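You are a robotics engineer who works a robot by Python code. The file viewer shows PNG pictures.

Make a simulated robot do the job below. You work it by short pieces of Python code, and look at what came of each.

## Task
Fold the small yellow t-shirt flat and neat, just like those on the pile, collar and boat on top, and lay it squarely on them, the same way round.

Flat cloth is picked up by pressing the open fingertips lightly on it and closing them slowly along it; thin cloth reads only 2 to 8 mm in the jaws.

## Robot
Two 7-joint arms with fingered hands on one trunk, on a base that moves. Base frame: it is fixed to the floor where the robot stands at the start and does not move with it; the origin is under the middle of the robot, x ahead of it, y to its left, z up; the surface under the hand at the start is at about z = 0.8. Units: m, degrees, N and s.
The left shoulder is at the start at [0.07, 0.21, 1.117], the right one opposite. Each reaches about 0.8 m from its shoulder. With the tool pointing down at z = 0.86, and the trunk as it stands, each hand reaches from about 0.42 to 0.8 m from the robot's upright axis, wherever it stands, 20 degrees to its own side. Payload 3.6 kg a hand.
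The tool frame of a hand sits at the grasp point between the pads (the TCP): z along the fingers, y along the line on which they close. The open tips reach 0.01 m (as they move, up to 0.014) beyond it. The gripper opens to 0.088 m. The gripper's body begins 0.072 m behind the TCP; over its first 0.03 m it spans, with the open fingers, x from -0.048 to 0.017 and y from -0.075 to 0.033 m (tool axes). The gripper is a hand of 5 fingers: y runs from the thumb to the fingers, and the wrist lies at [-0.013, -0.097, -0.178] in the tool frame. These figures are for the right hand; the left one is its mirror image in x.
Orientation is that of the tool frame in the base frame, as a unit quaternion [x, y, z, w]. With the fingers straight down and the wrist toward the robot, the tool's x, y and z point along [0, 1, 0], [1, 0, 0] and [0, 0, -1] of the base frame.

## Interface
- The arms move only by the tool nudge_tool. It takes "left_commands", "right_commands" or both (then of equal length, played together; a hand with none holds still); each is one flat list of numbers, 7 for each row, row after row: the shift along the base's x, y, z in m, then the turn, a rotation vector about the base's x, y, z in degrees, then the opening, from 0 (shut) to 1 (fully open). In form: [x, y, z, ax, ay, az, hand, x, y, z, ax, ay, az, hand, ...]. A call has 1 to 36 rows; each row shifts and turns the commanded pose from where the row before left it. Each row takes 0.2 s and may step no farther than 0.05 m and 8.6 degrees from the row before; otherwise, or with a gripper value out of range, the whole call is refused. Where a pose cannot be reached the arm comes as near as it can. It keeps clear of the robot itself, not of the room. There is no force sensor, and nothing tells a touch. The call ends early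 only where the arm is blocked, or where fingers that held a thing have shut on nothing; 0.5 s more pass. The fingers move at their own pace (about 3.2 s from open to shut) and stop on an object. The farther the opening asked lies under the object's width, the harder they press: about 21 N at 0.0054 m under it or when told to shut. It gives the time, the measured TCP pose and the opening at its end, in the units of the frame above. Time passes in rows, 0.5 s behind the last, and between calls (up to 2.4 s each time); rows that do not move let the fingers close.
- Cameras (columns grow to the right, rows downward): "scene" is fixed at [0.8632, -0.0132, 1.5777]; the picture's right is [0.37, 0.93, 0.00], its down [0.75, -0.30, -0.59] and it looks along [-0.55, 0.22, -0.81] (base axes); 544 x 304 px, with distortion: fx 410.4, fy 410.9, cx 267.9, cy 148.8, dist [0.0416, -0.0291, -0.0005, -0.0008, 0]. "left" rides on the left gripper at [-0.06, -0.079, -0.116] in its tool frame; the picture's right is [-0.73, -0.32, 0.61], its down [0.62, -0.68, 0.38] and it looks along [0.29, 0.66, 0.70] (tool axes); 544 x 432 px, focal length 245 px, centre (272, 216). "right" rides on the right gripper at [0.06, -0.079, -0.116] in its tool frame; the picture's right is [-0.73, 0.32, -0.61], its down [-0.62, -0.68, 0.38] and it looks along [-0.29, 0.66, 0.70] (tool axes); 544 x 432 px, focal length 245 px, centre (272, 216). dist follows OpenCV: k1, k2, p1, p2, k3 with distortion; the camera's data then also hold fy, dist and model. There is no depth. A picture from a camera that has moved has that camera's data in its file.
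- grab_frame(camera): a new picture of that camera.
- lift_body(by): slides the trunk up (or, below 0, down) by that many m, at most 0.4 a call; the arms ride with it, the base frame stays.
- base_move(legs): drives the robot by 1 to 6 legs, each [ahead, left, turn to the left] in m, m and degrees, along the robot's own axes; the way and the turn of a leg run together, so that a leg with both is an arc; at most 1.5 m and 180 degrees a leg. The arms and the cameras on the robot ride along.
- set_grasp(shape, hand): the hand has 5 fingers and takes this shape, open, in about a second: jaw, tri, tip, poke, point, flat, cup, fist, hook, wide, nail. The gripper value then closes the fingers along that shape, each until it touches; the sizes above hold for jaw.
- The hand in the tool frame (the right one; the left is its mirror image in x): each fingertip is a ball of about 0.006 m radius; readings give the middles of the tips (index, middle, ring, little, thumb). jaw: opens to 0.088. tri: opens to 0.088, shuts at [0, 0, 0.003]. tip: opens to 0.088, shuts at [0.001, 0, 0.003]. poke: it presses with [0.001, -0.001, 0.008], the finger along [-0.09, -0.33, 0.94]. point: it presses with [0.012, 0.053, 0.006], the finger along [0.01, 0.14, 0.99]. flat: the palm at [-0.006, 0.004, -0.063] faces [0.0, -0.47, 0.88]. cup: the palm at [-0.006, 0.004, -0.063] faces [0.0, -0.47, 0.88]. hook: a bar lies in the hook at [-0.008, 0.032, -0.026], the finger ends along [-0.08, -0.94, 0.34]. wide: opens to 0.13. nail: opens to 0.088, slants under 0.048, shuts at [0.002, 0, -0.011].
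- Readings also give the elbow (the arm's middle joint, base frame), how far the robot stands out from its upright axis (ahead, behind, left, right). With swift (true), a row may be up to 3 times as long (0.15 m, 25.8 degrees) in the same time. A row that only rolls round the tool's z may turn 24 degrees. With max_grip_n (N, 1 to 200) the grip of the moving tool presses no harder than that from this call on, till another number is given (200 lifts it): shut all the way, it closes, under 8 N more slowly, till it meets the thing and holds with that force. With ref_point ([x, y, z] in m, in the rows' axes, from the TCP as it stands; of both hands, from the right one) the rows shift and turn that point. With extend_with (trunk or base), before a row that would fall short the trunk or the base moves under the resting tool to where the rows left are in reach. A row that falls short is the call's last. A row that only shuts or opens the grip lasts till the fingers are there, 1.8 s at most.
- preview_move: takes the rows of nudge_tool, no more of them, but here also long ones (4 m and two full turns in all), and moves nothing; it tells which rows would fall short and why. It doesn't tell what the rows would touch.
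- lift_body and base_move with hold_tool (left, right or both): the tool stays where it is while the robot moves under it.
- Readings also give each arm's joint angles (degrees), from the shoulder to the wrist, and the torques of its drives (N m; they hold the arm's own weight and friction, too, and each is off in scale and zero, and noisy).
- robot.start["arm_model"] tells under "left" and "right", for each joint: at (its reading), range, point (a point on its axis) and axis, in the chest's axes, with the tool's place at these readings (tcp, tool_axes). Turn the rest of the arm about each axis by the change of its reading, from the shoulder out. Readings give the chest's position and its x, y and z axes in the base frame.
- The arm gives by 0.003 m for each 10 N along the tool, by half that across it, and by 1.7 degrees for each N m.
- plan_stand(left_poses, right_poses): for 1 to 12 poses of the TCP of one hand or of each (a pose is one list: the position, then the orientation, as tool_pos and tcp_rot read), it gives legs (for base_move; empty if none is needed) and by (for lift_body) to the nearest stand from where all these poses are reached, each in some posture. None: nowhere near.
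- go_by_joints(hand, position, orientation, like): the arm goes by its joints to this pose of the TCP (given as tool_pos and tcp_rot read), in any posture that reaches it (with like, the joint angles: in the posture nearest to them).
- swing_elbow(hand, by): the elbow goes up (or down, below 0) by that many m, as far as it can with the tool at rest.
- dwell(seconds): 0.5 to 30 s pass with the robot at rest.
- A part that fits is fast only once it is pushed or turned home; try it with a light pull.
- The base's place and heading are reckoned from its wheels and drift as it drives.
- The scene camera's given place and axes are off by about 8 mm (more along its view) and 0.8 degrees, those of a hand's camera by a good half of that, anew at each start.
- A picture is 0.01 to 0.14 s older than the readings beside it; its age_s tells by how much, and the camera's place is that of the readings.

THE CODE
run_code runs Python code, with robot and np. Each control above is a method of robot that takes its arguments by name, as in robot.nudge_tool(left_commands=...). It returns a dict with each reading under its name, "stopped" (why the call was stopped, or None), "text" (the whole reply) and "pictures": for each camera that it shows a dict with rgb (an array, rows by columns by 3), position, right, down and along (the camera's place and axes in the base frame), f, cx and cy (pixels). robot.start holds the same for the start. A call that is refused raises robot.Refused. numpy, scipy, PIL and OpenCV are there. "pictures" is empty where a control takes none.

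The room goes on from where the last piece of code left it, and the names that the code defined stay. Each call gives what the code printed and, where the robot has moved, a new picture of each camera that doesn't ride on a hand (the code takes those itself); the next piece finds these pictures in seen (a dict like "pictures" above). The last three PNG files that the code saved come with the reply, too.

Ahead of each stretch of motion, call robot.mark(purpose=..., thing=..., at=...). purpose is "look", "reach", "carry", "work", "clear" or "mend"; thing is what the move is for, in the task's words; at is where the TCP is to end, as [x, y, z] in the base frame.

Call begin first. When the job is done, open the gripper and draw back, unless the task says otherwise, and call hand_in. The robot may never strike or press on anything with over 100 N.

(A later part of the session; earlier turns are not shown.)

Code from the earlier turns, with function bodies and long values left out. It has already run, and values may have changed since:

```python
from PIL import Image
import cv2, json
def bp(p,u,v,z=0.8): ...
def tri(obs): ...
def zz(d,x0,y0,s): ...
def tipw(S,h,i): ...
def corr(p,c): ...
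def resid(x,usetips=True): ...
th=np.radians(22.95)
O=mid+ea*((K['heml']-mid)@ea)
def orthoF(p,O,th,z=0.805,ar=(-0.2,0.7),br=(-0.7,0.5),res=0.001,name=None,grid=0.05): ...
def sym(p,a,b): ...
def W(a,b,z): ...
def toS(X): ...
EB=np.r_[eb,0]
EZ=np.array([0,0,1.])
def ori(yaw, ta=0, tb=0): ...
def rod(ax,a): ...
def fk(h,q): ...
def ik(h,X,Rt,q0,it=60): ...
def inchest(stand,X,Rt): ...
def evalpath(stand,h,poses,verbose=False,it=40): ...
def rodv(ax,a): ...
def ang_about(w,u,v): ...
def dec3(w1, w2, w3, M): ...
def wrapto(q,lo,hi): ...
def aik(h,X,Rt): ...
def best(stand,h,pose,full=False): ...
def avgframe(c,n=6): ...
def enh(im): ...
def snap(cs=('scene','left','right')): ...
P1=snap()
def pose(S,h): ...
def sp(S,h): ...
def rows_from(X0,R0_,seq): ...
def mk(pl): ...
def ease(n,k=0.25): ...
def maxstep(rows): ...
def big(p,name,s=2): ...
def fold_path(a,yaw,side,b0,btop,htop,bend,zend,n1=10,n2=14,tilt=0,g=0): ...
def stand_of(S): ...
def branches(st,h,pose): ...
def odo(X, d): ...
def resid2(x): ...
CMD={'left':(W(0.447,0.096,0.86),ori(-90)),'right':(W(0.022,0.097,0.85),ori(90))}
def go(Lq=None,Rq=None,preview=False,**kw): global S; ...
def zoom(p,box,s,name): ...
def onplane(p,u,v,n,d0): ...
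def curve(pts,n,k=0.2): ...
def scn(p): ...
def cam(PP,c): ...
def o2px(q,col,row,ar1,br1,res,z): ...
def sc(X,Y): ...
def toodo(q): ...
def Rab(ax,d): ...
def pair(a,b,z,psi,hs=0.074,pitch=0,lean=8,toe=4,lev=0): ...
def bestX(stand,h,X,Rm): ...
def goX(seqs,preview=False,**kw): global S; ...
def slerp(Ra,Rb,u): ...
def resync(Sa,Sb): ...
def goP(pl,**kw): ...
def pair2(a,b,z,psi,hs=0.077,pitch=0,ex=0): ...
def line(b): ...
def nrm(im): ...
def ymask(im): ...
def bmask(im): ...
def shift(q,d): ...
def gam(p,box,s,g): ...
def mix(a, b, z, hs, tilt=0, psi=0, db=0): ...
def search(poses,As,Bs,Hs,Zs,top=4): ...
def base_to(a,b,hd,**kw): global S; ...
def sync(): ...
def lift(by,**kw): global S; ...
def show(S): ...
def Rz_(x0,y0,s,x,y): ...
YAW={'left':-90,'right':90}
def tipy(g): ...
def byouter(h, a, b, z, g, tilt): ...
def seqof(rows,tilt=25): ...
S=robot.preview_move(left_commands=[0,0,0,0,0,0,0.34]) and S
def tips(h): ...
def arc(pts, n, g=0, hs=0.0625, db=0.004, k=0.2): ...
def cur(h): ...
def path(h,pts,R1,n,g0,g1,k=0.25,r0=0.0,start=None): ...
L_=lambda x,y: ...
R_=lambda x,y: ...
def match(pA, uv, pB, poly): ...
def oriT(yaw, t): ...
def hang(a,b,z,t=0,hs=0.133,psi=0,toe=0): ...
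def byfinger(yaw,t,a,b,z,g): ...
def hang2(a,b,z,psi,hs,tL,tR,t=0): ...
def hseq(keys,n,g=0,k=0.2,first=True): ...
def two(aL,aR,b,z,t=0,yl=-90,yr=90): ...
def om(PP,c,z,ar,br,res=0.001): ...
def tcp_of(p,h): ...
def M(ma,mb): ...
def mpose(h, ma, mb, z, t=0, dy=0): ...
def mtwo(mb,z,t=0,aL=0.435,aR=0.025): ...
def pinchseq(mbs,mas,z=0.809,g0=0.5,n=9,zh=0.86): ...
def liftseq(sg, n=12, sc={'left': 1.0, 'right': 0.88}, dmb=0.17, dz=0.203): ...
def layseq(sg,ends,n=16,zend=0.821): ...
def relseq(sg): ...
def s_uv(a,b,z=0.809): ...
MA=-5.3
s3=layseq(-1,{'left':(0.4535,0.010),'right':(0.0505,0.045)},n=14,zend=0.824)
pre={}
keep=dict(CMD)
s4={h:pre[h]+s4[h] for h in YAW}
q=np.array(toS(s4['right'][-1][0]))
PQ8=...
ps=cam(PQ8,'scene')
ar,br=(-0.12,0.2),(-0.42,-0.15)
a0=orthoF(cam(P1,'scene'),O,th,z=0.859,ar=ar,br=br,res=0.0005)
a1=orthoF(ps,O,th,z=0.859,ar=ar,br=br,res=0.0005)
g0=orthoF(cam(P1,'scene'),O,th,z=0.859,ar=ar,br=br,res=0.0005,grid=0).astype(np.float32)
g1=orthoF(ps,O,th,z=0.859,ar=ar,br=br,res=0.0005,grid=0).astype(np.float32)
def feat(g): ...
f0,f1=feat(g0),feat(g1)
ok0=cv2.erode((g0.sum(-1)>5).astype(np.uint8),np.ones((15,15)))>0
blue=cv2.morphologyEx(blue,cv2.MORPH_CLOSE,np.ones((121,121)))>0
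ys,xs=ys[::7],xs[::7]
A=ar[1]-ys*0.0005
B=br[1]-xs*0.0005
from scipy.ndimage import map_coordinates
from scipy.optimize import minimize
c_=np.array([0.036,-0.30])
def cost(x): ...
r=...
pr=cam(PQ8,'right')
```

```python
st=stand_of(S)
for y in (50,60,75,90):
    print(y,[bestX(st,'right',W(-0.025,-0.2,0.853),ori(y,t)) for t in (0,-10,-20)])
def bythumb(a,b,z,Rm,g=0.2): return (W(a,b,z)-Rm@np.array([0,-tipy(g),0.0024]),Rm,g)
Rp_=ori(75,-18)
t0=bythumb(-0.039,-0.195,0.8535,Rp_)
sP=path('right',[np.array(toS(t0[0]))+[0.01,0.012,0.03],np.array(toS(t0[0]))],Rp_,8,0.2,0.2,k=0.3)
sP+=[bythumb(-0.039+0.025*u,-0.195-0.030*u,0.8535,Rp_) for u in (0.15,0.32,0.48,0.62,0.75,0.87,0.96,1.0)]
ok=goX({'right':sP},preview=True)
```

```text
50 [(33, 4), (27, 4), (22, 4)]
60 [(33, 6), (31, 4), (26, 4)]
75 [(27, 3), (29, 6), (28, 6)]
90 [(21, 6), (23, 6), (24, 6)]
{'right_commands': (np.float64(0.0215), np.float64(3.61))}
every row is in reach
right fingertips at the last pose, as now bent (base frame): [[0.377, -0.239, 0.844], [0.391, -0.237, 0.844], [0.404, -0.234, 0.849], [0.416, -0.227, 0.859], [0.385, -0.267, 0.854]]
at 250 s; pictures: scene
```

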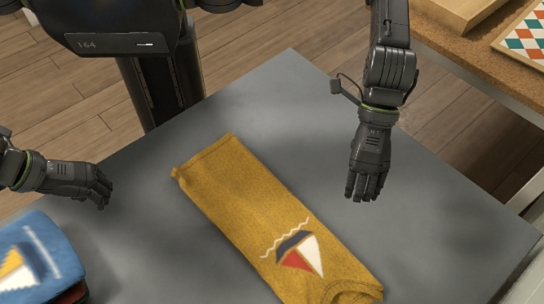

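```python
def bluefit(pic):
    g1=orthoF(pic,O,th,z=0.859,ar=ar,br=br,res=0.0005,grid=0).astype(np.float32); f1=feat(g1)
    dark=cv2.dilate(((np.abs(f1)<0.06)&(g1.mean(-1)<70)).astype(np.uint8),np.ones((9,9)))>0
    okm=(ok0&~dark).astype(float)
    def cost(x):
        c,s=np.cos(np.radians(x[2])),np.sin(np.radians(x[2])); dA,dB=A-c_[0],B-c_[1]
        A1=c_[0]+c*dA-s*dB+x[0]*1e-3; B1=c_[1]+s*dA+c*dB+x[1]*1e-3
        co=[(ar[1]-A1)/0.0005,(br[1]-B1)/0.0005]; m=map_coordinates(okm,co,order=1)>0.9
        return np.mean(np.abs(map_coordinates(f1,co,order=1)-f0[ys,xs])[m])
    r=minimize(cost,[-3,5,0.5],method='Nelder-Mead',options=dict(initial_simplex=[[-3,5,0.5],[2,5,0.5],[-3,10,0.5],[-3,5,2.5]])); return np.round(r.x,1),round(r.fun,4)
robot.mark(purpose='mend',thing='top shirt of the pile',at=[float(x) for x in sP[-1][0]])
goX({'right':sP[:13]})
PI={'scene':avgframe('scene',8),'right':avgframe('right',3)}; ps=cam(PI,'scene'); print(bluefit(ps))
Image.fromarray(np.hstack([a0,orthoF(ps,O,th,z=0.859,ar=ar,br=br,res=0.0005)])).save('o1.png'); big(PI['right'],'r.png',2)
```

```text
t 253.5 stopped None
left [0.3599 0.1985 0.9585] -59.7 [ 0.  -0.1] w 0.0536 q [88, 102, -87, 113, 93, -54, -5] mid/thumb [0.0096, 0.0328, 0.0025] [-0.0001, -0.0349, 0.002]
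right [-0.0181 -0.2044  0.8512] 74.4 [-18.2  -0.2] w 0.0175 q [82, 42, -95, 110, 94, -67, -56] mid/thumb [-0.0086, 0.0153, 0.004] [0.0003, -0.0148, 0.0024]
(array([-9.3, 10.7,  2.4]), np.float64(0.0047))
at 253 s; pictures: scene, o1.png, r.png
```

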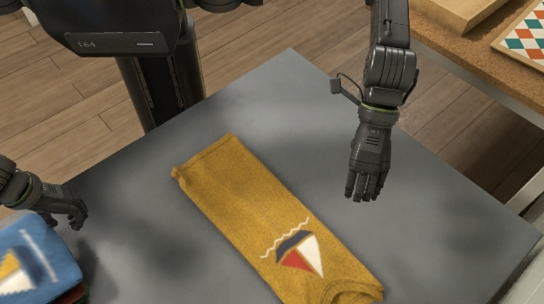

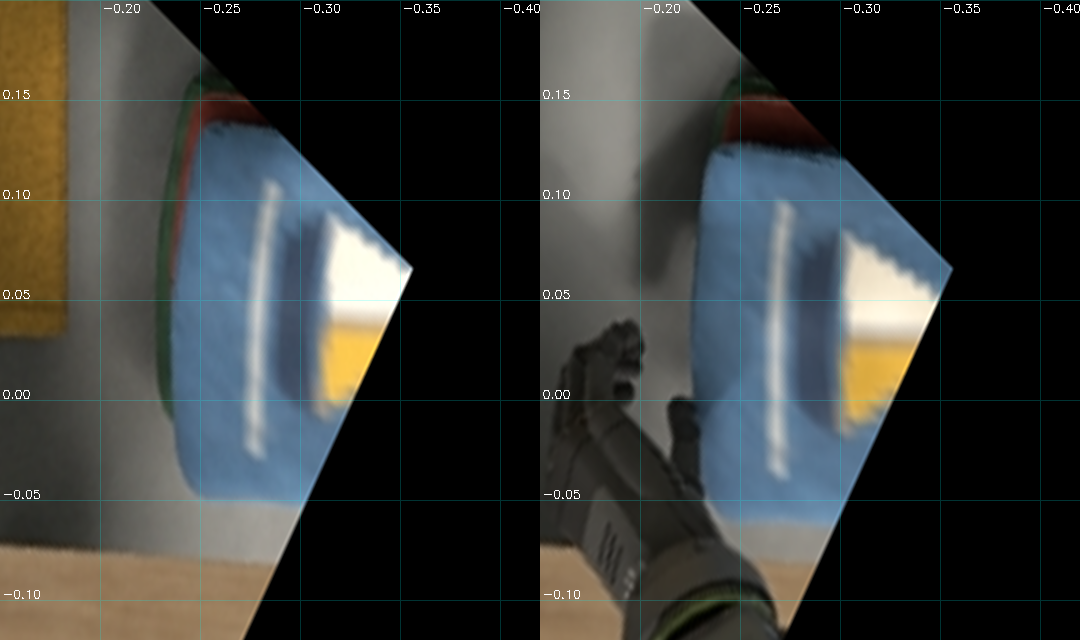

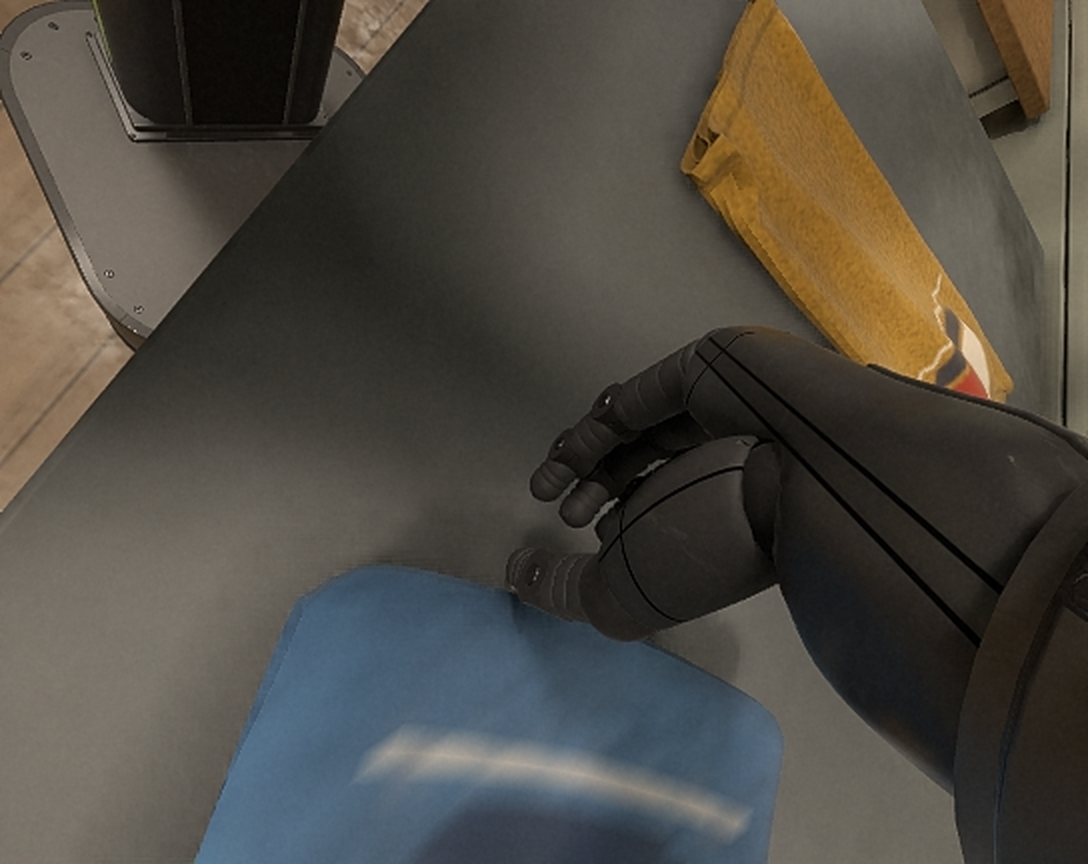

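```python
sP2=[bythumb(-0.02025+0.045*u,-0.2175-0.0105*u,0.8535,Rp_) for u in (0.08,0.22,0.38,0.54,0.7,0.85,0.96,1.0)]
sP2+=[bythumb(0.02475,-0.228+db,0.8535+dz,Rp_) for db,dz in ((0.004,0.001),(0.014,0.008))]
sP2+=path('right',[(0.06,-0.15,0.91),(0.17,-0.04,0.955)],oriT(20,0),12,0.2,0.66,start=sP2[-1])
if goX({'right':sP2},preview=True):
    goX({'right':sP2})
    PI={'scene':avgframe('scene',8),'right':avgframe('right',3)}; ps=cam(PI,'scene'); print(bluefit(ps))
    Image.fromarray(np.hstack([a0,orthoF(ps,O,th,z=0.859,ar=ar,br=br,res=0.0005)])).save('o1.png'); big(PI['right'],'r.png',2)
```

```text
{'right_commands': (np.float64(0.0258), np.float64(5.97))}
every row is in reach
right fingertips at the last pose, as now bent (base frame): [[0.49, -0.011, 0.952], [0.5, -0.021, 0.951], [0.509, -0.031, 0.955], [0.52, -0.04, 0.965], [0.472, -0.035, 0.953]]
t 258.5 stopped None
left [0.36   0.1984 0.9585] -59.7 [ 0.  -0.1] w 0.0536 q [90, 102, -88, 114, 93, -54, -4] mid/thumb [0.0096, 0.0328, 0.0025] [-0.0001, -0.0349, 0.002]
right [ 0.1682 -0.0414  0.9555] 20.3 [-0.3 -0.2] w 0.0578 q [91, 11, -90, 99, 74, -56, 28] mid/thumb [-0.0102, 0.0346, 0.0038] [0.0005, -0.0345, 0.0033]
(array([-3.3, -2.2, -0.2]), np.float64(0.0054))
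at 258 s; pictures: scene, o1.png, r.png
```

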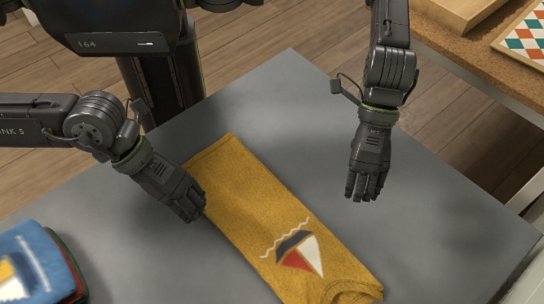

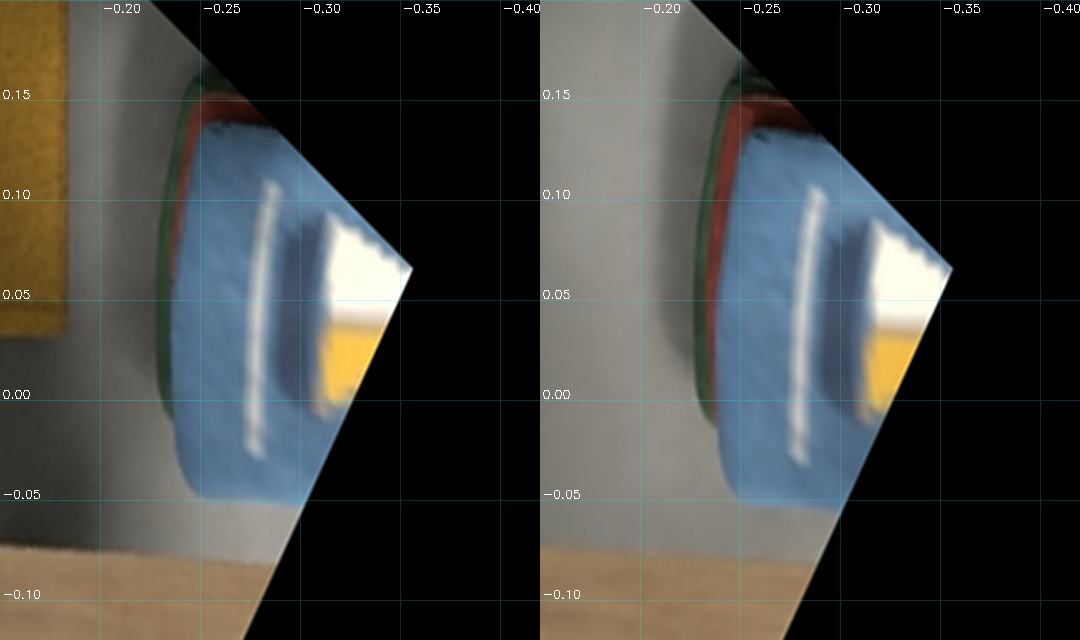

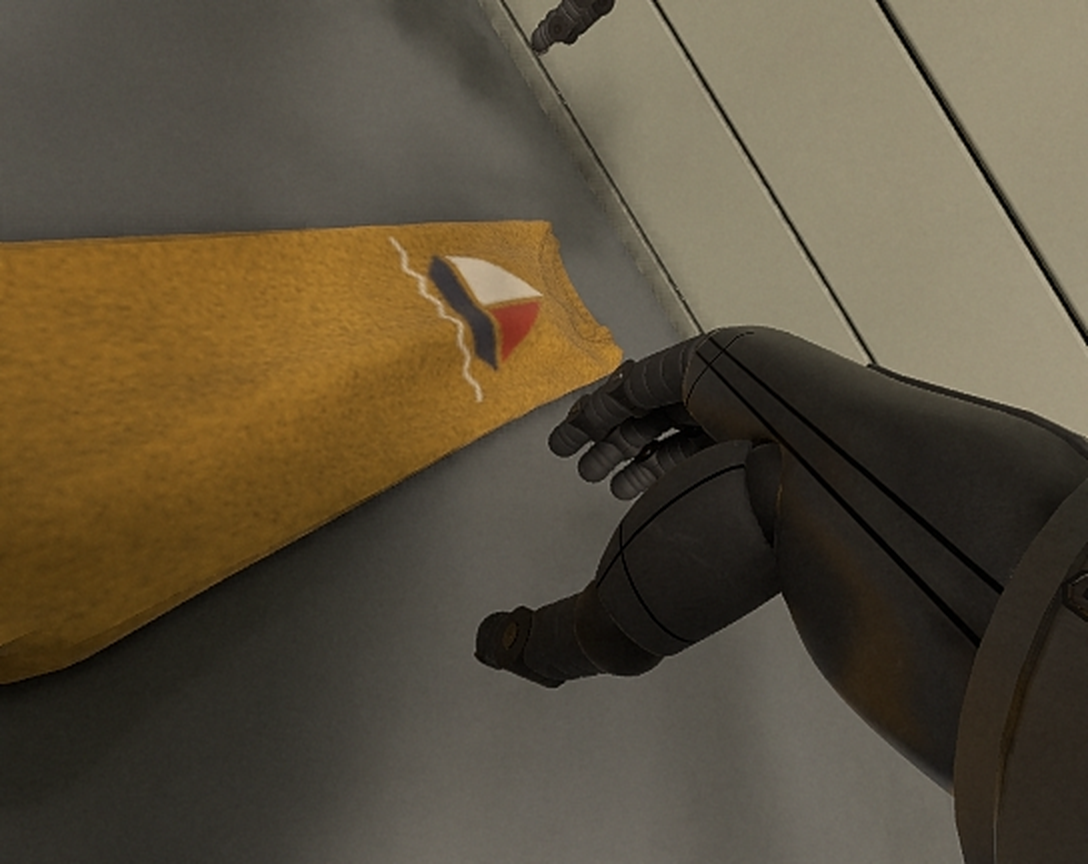

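```python
HS=0.054
def pr3(a,b,z,psi,pitch=0,hs=HS,lean=12,toe=12): return pair(a,b,z,psi,hs,pitch,lean,toe)
A3=[pr3(0.27,0.08,0.812,-4.4),pr3(0.27,0.08,0.93,-4.4),pr3(0.36,0.073,0.98,-4.4),pr3(0.45,0.066,1.125,-4.4)]
search(A3,[-0.33,-0.29,-0.25],[0.06,0.1,0.14,0.17,0.2],[-5,-12,-20,-28,-36,-44],[1.132],top=10)
st=stand_of(S); print([[f'{m}j{j}' for m,j in [bestX(st,h,*p[h]) for h in YAW]] for p in A3])
B3=[pr3(line(b),b,z,-93.2,pt) for b,z,pt in [(-0.53,1.124,-15),(-0.495,1.048,-15),(-0.33,0.963,-17),(-0.265,0.888,-19),(-0.22,0.9,-19)]]
search(B3,[-0.27,-0.25],[0.1,0.14,0.17,0.2],[-55,-62,-70,-77],[1.132],top=8)
print(np.round(B3[0]['left'][1][:,2],2),np.round(EB,2))
```

```text
28 (-0.25, 0.1, -5, 1.132) ['35j4', '28j4', '35j3', '28j6', '33j6', '31j4', '36j3', '28j3']
   28 (-0.25, 0.14, -5, 1.132) ['34j6', '31j4', '36j3', '28j6', '36j3', '30j4', '36j6', '28j6']
   27 (-0.25, 0.17, -5, 1.132) ['32j6', '31j6', '36j6', '27j6', '36j4', '29j4', '37j3', '27j6']
   25 (-0.25, 0.06, -5, 1.132) ['33j4', '26j4', '36j6', '28j6', '32j6', '31j3', '35j6', '25j2']
   18 (-0.25, 0.2, -5, 1.132) ['32j3', '31j3', '35j6', '18j4', '37j4', '29j4', '36j3', '27j6']
   10 (-0.25, 0.17, -12, 1.132) ['31j3', '27j4', '33j6', '28j6', '39j6', '36j3', '38j6', '10j4']
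   8 (-0.25, 0.14, -12, 1.132) ['32j6', '24j4', '34j6', '29j6', '38j3', '35j6', '37j6', '8j4']
   8 (-0.25, 0.2, -12, 1.132) ['30j6', '29j6', '33j6', '28j6', '41j3', '36j4', '39j3', '8j4']
   -99 (-0.33, 0.06, -5, 1.132) ['44j6', '38j6', '38j6', '-99j0']
   -99 (-0.33, 0.06, -12, 1.132) ['44j6', '36j6', '37j6', '-99j0']
[['12j4', '12j2'], ['3j4', '14j2'], ['16j6', '-99j0'], ['13j6', '-99j0']]
   2 (-0.25, 0.17, -77, 1.132) ['7j4', '42j6', '37j4', '27j4', '19j4', '18j2', '24j6', '16j2', '6j6', '2j2']
   1 (-0.25, 0.14, -70, 1.132) ['14j4', '43j6', '36j4', '27j4', '18j4', '27j3', '25j3', '15j3', '5j6', '1j2']
   -1 (-0.27, 0.1, -62, 1.132) ['15j4', '41j6', '37j4', '28j4', '20j4', '22j6', '20j6', '12j3', '2j2', '-1j2']
   -1 (-0.25, 0.1, -62, 1.132) ['23j4', '43j6', '35j4', '25j4', '17j4', '22j3', '19j3', '12j3', '3j6', '-1j2']
   -1 (-0.25, 0.14, -77, 1.132) ['34j6', '44j3', '31j4', '22j4', '14j4', '22j2', '25j6', '14j6', '3j2', '-1j2']
   -2 (-0.27, 0.14, -77, 1.132) ['31j4', '43j6', '33j4', '25j4', '17j4', '18j2', '22j6', '13j6', '2j2', '-2j2']
   -3 (-0.25, 0.1, -70, 1.132) ['36j6', '46j6', '28j4', '20j4', '12j4', '25j6', '23j3', '13j2', '1j6', '-3j2']
   -4 (-0.27, 0.1, -70, 1.132) ['34j6', '44j6', '31j4', '23j4', '15j4', '25j6', '24j6', '12j2', '0j6', '-4j2']
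[-0.11 -0.31 -0.94] [-0.39  0.92  0.  ]
at 258 s; pictures: none, as the robot has not moved
```

```python
robot.mark(purpose='reach',thing='middle of the small yellow t-shirt',at=[float(x) for x in A3[0]['right'][0]])
base_to(-0.255,0.14,-6,hold_tool='both')
hv=pr3(0.268,0.080,0.90,-4.4)
s1={h:path(h,[toS(hv[h][0])],hv[h][1],9,0.64,0.66) for h in YAW}
ok=goX(s1,preview=True)
if ok:
    goX(s1)
    PI={c:avgframe(c,5) for c in ('left','right','scene')}; PQ9=PI
    pl=cam(PI,'left'); pr=cam(PI,'right'); ps=cam(PI,'scene')
    Image.fromarray(np.hstack([orthoF(p,O,th,z=0.812,ar=(-0.02,0.56),br=(-0.1,0.26),res=0.0008) for p in (pl,pr,ps)])).save('o1.png')
    big(PI['left'],'l.png',2); big(PI['right'],'r.png',2)
```

```text
leg [ 0.01  -0.029] 38.3
t 264.4 stopped None
left [0.3583 0.207  0.9591] -59.2 [-0.1 -0. ] w 0.0536 q [89, 40, -87, 83, 97, -55, -14] mid/thumb [0.0096, 0.0328, 0.0025] [-0.0001, -0.0349, 0.002]
right [ 0.1703 -0.0363  0.9553] 20.7 [-0.2 -0.1] w 0.0578 q [92, 60, -92, 134, 61, -66, 54] mid/thumb [-0.0102, 0.0346, 0.0038] [0.0005, -0.0345, 0.0033]
[-0.255  0.14  -5.45   1.134]
{'left_commands': (np.float64(0.0177), np.float64(6.14)), 'right_commands': (np.float64(0.0174), np.float64(2.49))}
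every row is in reach
left fingertips at the last pose, as now bent (base frame): [[0.543, 0.177, 0.899], [0.541, 0.192, 0.896], [0.539, 0.205, 0.896], [0.539, 0.22, 0.903], [0.476, 0.174, 0.896]]
right fingertips at the last pose, as now bent (base frame): [[0.571, 0.099, 0.899], [0.579, 0.086, 0.895], [0.586, 0.074, 0.897], [0.592, 0.062, 0.905], [0.514, 0.059, 0.895]]
t 267.7 stopped None
left [0.2719 0.1357 0.8989] -16.0 [-12.3   0.8] w 0.0559 q [82, 40, -93, 113, 46, -60, 78] mid/thumb [0.01, 0.0351, 0.0026] [-0.0002, -0.0348, 0.0025]
right [0.2639 0.0275 0.9003] 7.4 [12. -1.] w 0.0585 q [80, 43, -90, 113, 49, -58, 71] mid/thumb [-0.0102, 0.0346, 0.0038] [-0.0005, -0.0359, 0.0024]
at 268 s; pictures: scene, o1.png, l.png, r.png
```

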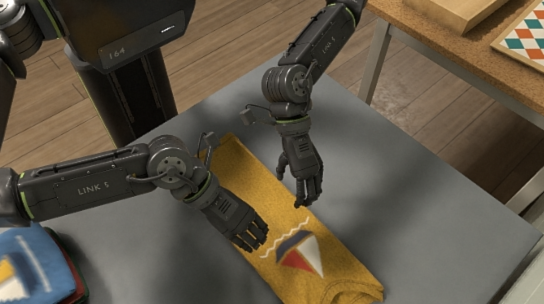

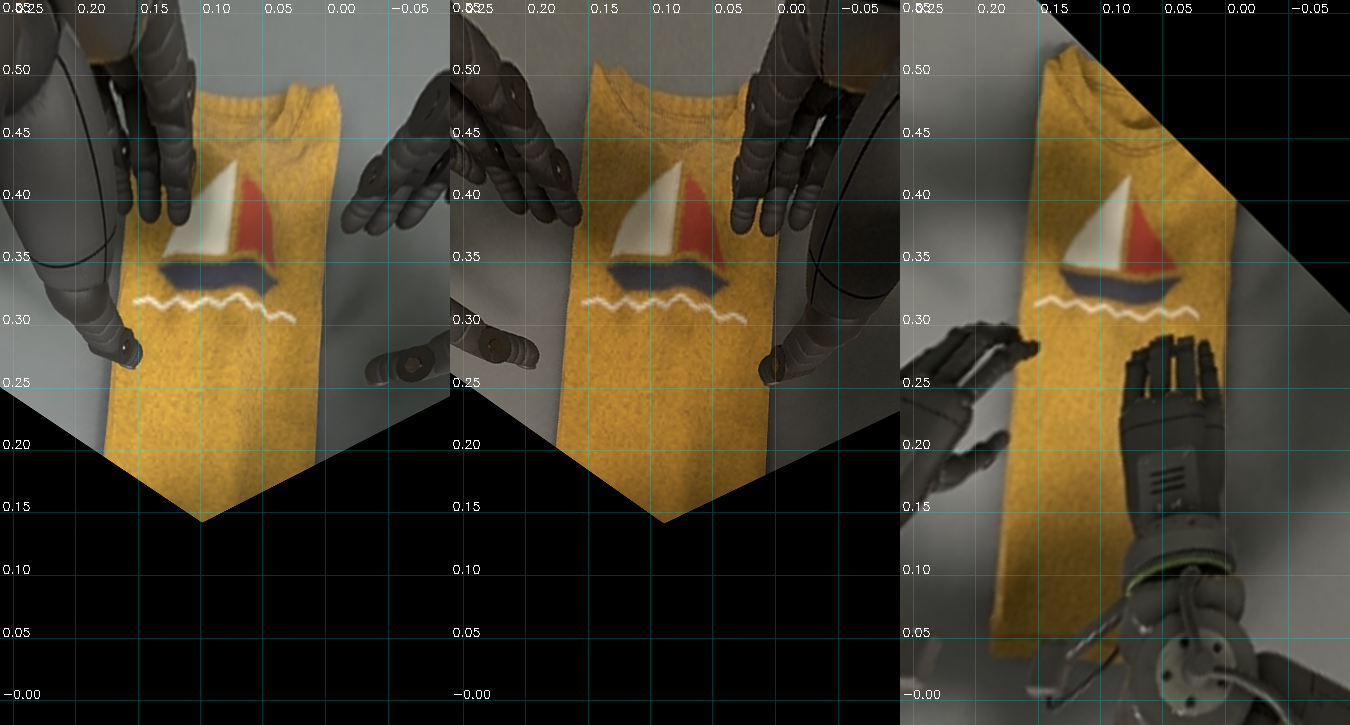

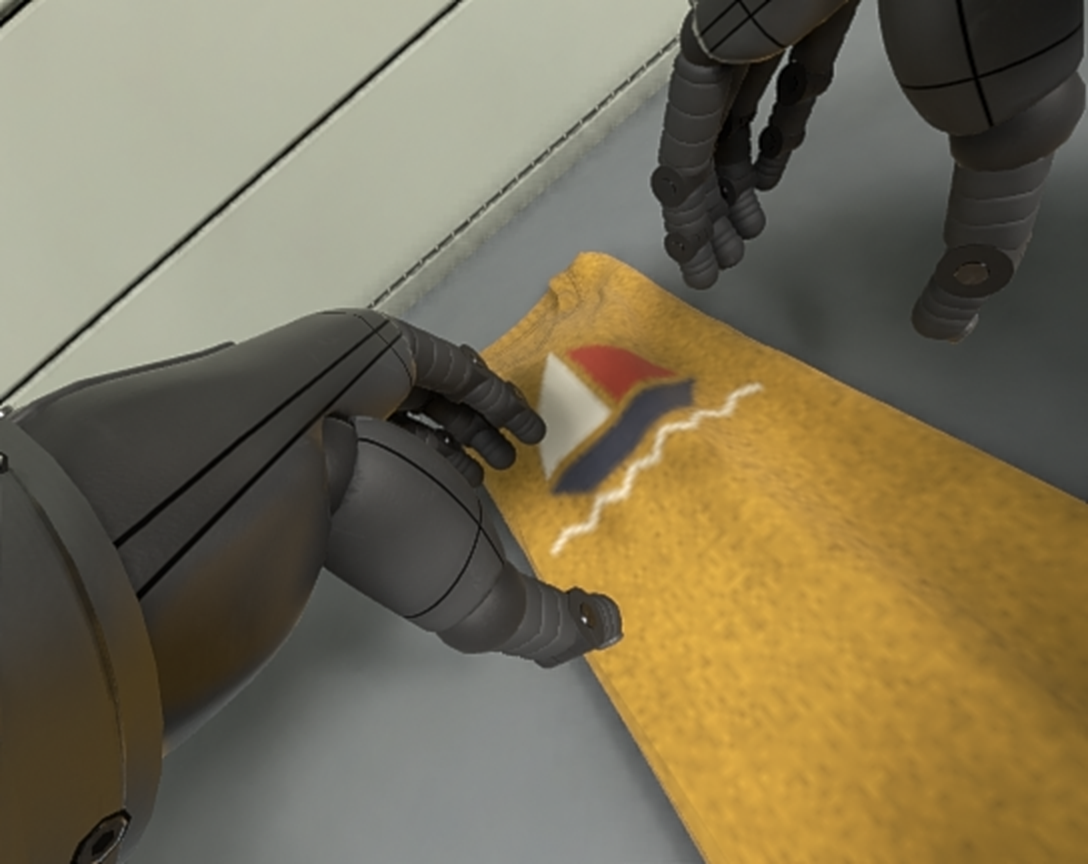

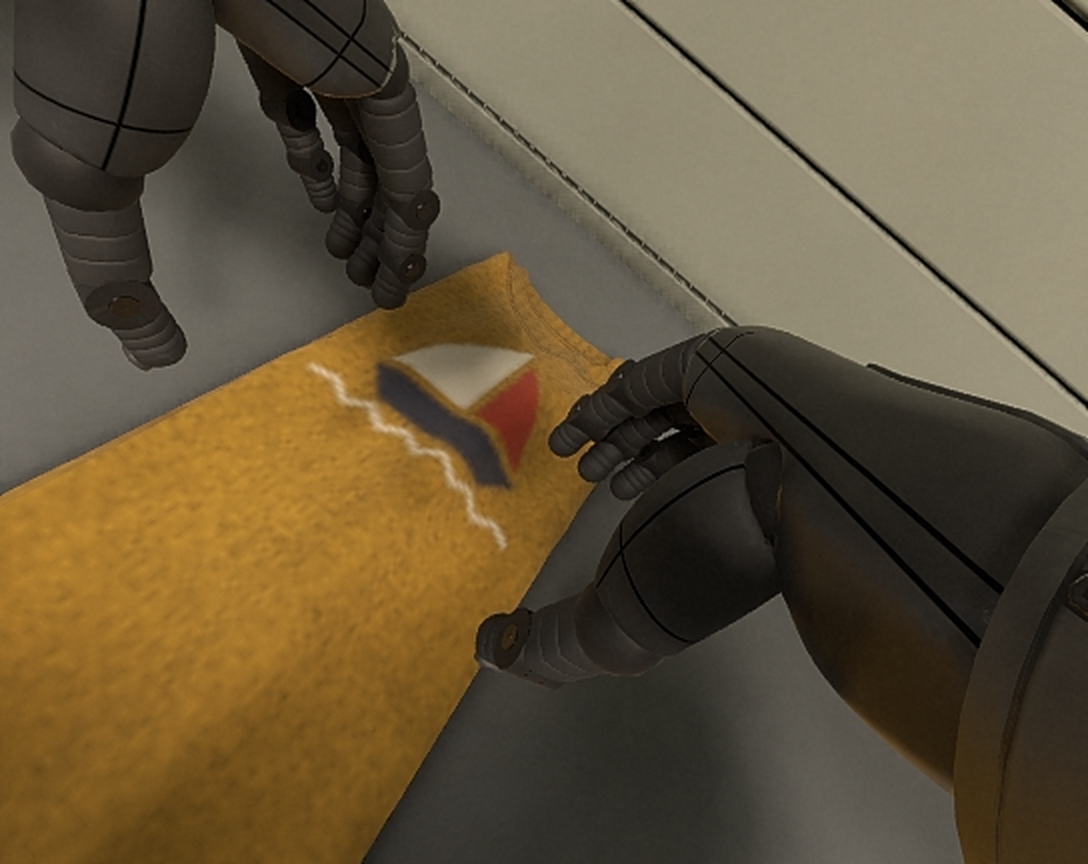

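```python
PSI=-5.0; AC,BC=0.272,0.087
zs=[0.89,0.872,0.852,0.835,0.823,0.816,0.813,0.812]
pl_=[(pr3(0.268+(AC-0.268)*min(1,(i+1)/3),0.080+(BC-0.080)*min(1,(i+1)/3),z,-4.4+(PSI+4.4)*min(1,(i+1)/3)),0.66) for i,z in enumerate(zs)]
pl_+=[(pr3(AC,BC,0.812,PSI),max(0,0.66-0.05*(i+1))) for i in range(15)]
if goP(pl_,preview=True):
    goP(pl_)
    PI={c:avgframe(c,3) for c in ('left','right','scene')}; PQ10=PI
    big(PI['left'],'l.png',2); big(PI['right'],'r.png',2); big(PI['scene'],'s.png',2)
```

```text
{'left_commands': (np.float64(0.0202), np.float64(0.2)), 'right_commands': (np.float64(0.0202), np.float64(0.2))}
every row is in reach
left fingertips at the last pose, as now bent (base frame): [[0.546, 0.185, 0.811], [0.545, 0.2, 0.808], [0.543, 0.213, 0.808], [0.543, 0.228, 0.816], [0.476, 0.183, 0.808]]
right fingertips at the last pose, as now bent (base frame): [[0.572, 0.106, 0.811], [0.579, 0.093, 0.807], [0.586, 0.082, 0.809], [0.595, 0.069, 0.817], [0.513, 0.067, 0.807]]
t 275.7 stopped None
left [0.277  0.1423 0.8133] -16.6 [-12.2   0.6] w 0.0118 q [72, 38, -96, 106, 35, -52, 79] mid/thumb [0.0094, 0.0121, 0.0018] [-0.0019, -0.003, -0.0008]
right [0.2673 0.0344 0.814 ] 7.0 [11.8 -1.2] w 0.008 q [71, 39, -94, 106, 36, -52, 76] mid/thumb [-0.0089, 0.0109, 0.0025] [0.0004, -0.0051, 0.0001]
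at 276 s; pictures: scene, l.png, r.png, s.png
```

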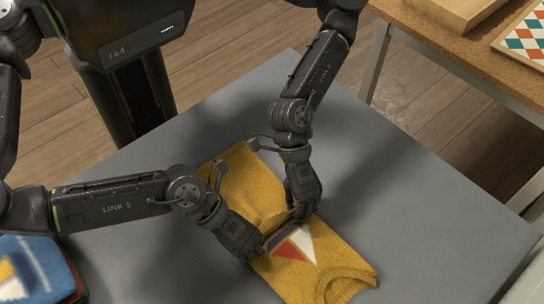

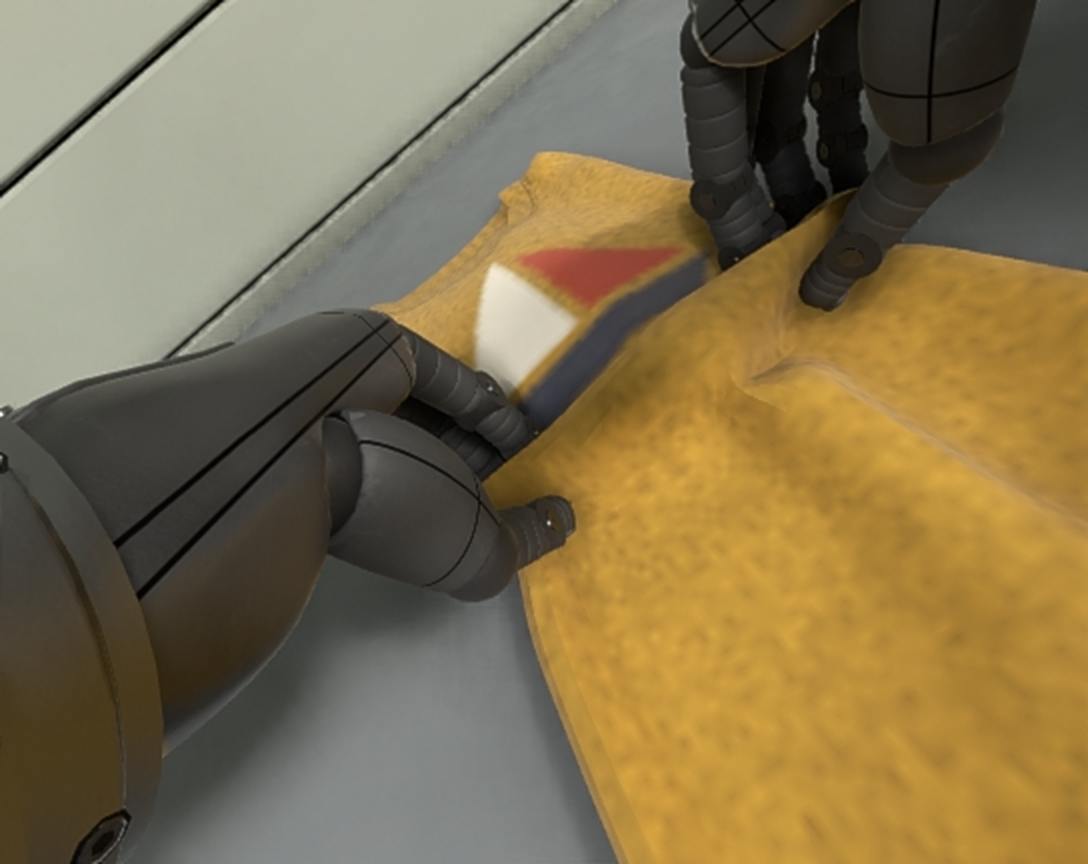

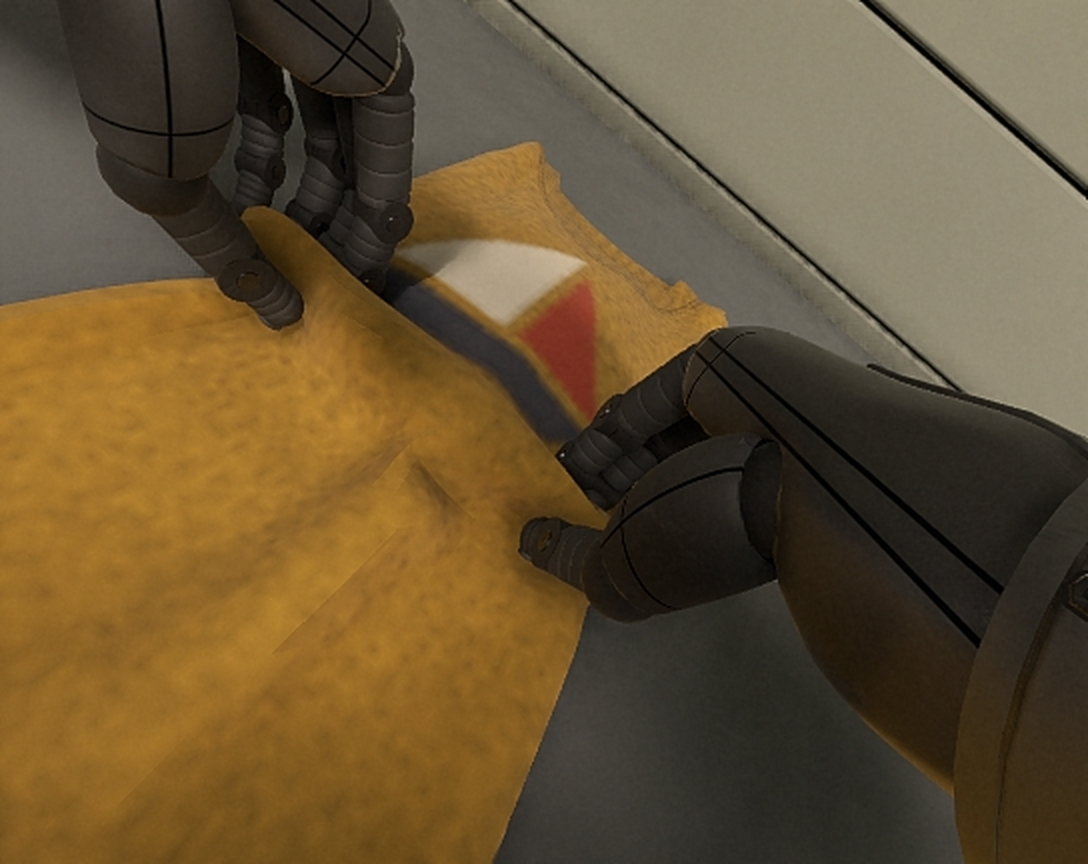

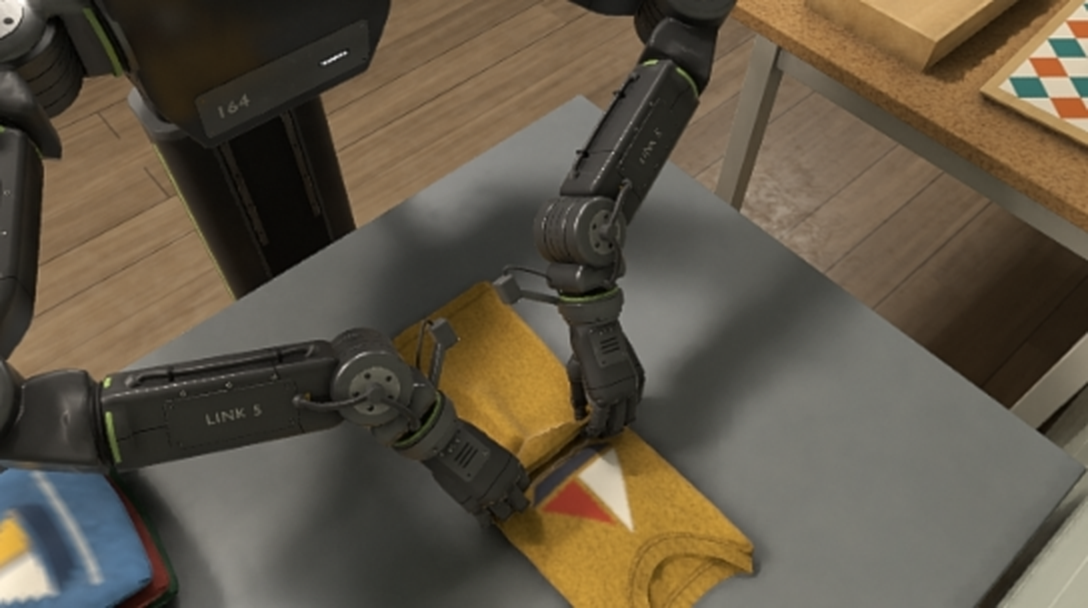

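```python
ua=np.array([np.cos(np.radians(PSI)),np.sin(np.radians(PSI))])
P_,u=curve([(0,0.812),(0.012,0.86),(0.06,0.95),(0.13,1.05),(0.175,1.125)],14,0.25)
pl_=[]
for (d,z),ui in zip(P_,u):
    w=min(1,ui*3); pl_.append((pr3(AC+ua[0]*d,BC+ua[1]*d,z,PSI,0,0.054+0.002*w,12+1*w,12-2*w),0))
if goP(pl_,preview=True):
    robot.mark(purpose='carry',thing='small yellow t-shirt',at=[float(x) for x in pr3(line(-0.265),-0.265,0.888,-93.2)['right'][0]])
    goP(pl_)
    PI={c:avgframe(c,3) for c in ('left','right','scene')}; PQ11=PI
    big(PI['left'],'l.png',2); big(PI['right'],'r.png',2); big(PI['scene'],'s.png',2)
```

```text
{'left_commands': (np.float64(0.0324), np.float64(0.6)), 'right_commands': (np.float64(0.0324), np.float64(0.6))}
every row is in reach
left fingertips at the last pose, as now bent (base frame): [[0.69, 0.239, 1.123], [0.687, 0.253, 1.121], [0.684, 0.267, 1.12], [0.68, 0.281, 1.126], [0.674, 0.241, 1.125]]
right fingertips at the last pose, as now bent (base frame): [[0.719, 0.144, 1.123], [0.725, 0.134, 1.12], [0.728, 0.119, 1.119], [0.735, 0.106, 1.127], [0.706, 0.135, 1.124]]
t 280.2 stopped None
left [0.4514 0.1288 1.1241] -14.8 [-13.   1.] w 0.0103 q [102, 15, -79, 49, 82, -68, 30] mid/thumb [0.01, 0.0115, 0.0026] [-0.0023, -0.0028, 0.0001]
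right [0.4415 0.0172 1.1248] 4.6 [12.8 -1.4] w 0.0057 q [101, 14, -77, 48, 81, -68, 29] mid/thumb [-0.0093, 0.009, 0.0029] [0.0011, -0.0049, 0.0012]
at 282 s; pictures: scene, l.png, r.png, s.png
```

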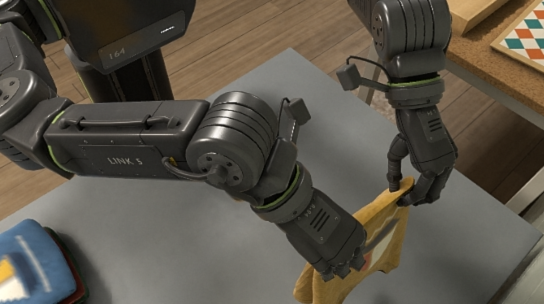

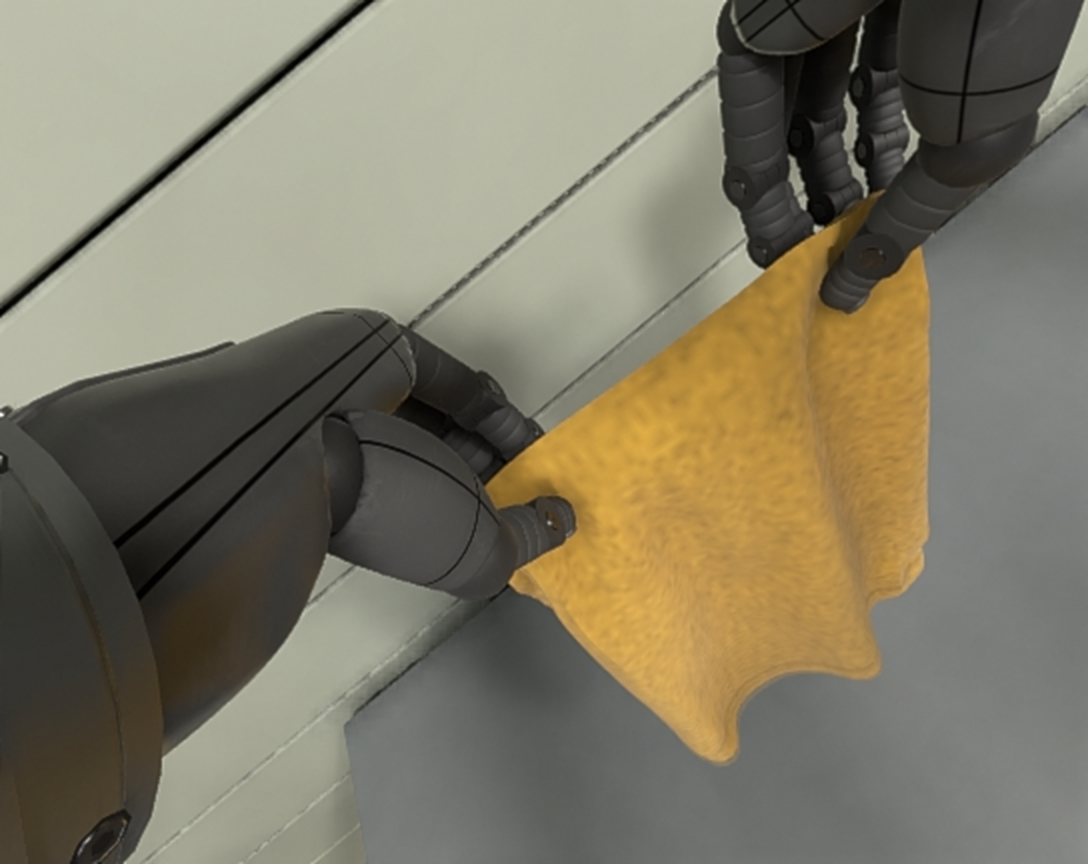

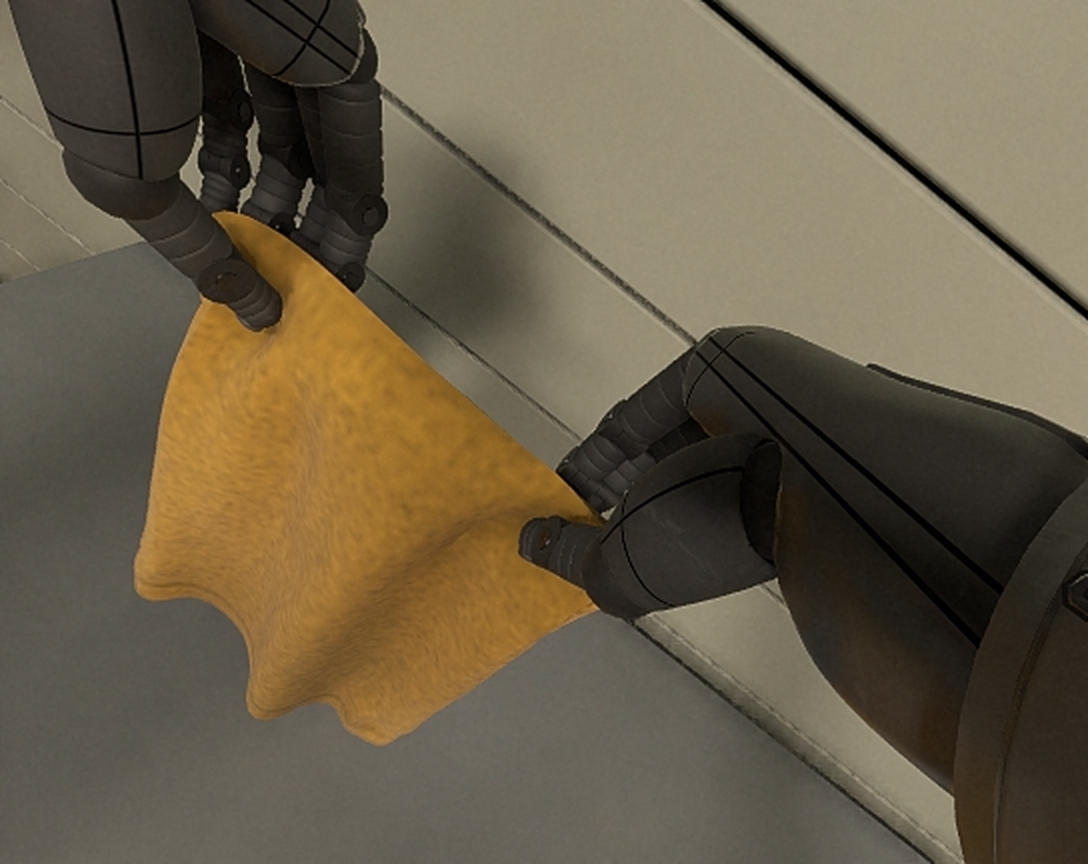

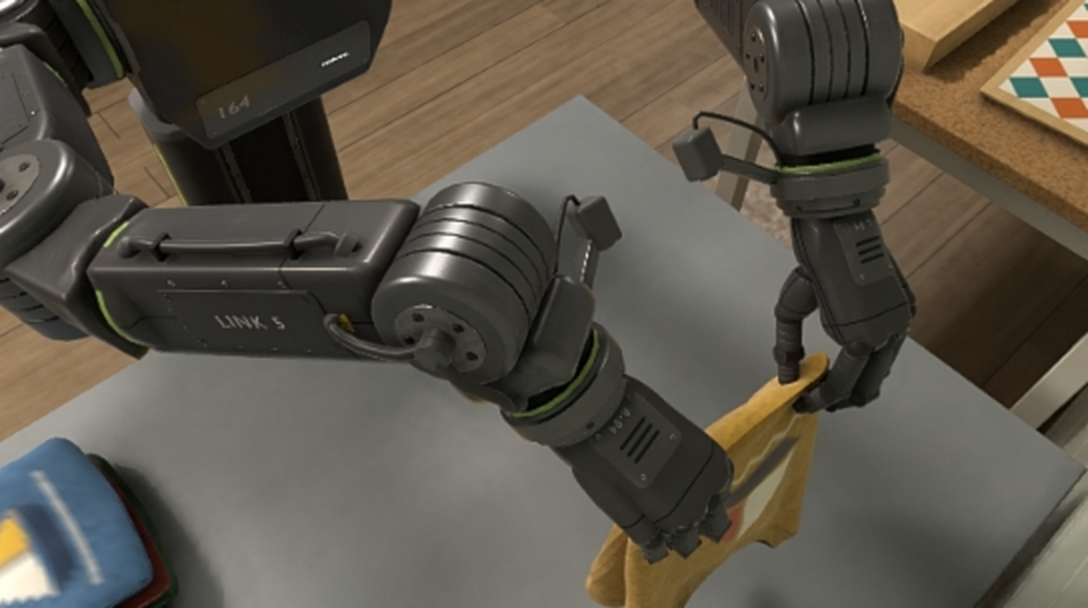

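```python
pl=cam(PI,'left'); pr=cam(PI,'right')
for k,l,r in [('hem L',(361,381),(69,297)),('hem mid',(437,337),(129,358)),('hem R',(459,290),(191,371))]:
    X,e=tri([(pl,*l),(pr,*r)]); print(k,np.round(toS(X),3),np.round(e,4))
base_to(-0.249,0.141,-70)
PI={c:avgframe(c,4) for c in ('left','right','scene')}; PQ12=PI
big(PI['left'],'l.png',2); big(PI['right'],'r.png',2)
```

```text
hem L [0.406 0.161 0.894] [0.0016 0.0016]
hem mid [0.387 0.065 0.895] [0.0002 0.0002]
hem R [ 0.411 -0.009  0.853] [0.0028 0.0028]
leg [0.003 0.004] -64.6
t 285.0 stopped None
left [ 0.0262 -0.5115  1.124 ] -80.6 [-4.6 12.3] w 0.0061 q [102, 15, -79, 49, 82, -68, 30] mid/thumb [0.0083, 0.009, 0.0017] [-0.0053, -0.0025, -0.0001]
right [-0.0802 -0.548   1.1247] -61.2 [  4.3 -12.2] w 0.0053 q [101, 14, -77, 48, 81, -68, 29] mid/thumb [-0.0093, 0.0105, 0.002] [-0.0005, -0.0059, 0.0008]
[ -0.253   0.137 -71.45    1.134]
at 286 s; pictures: scene, l.png, r.png
```

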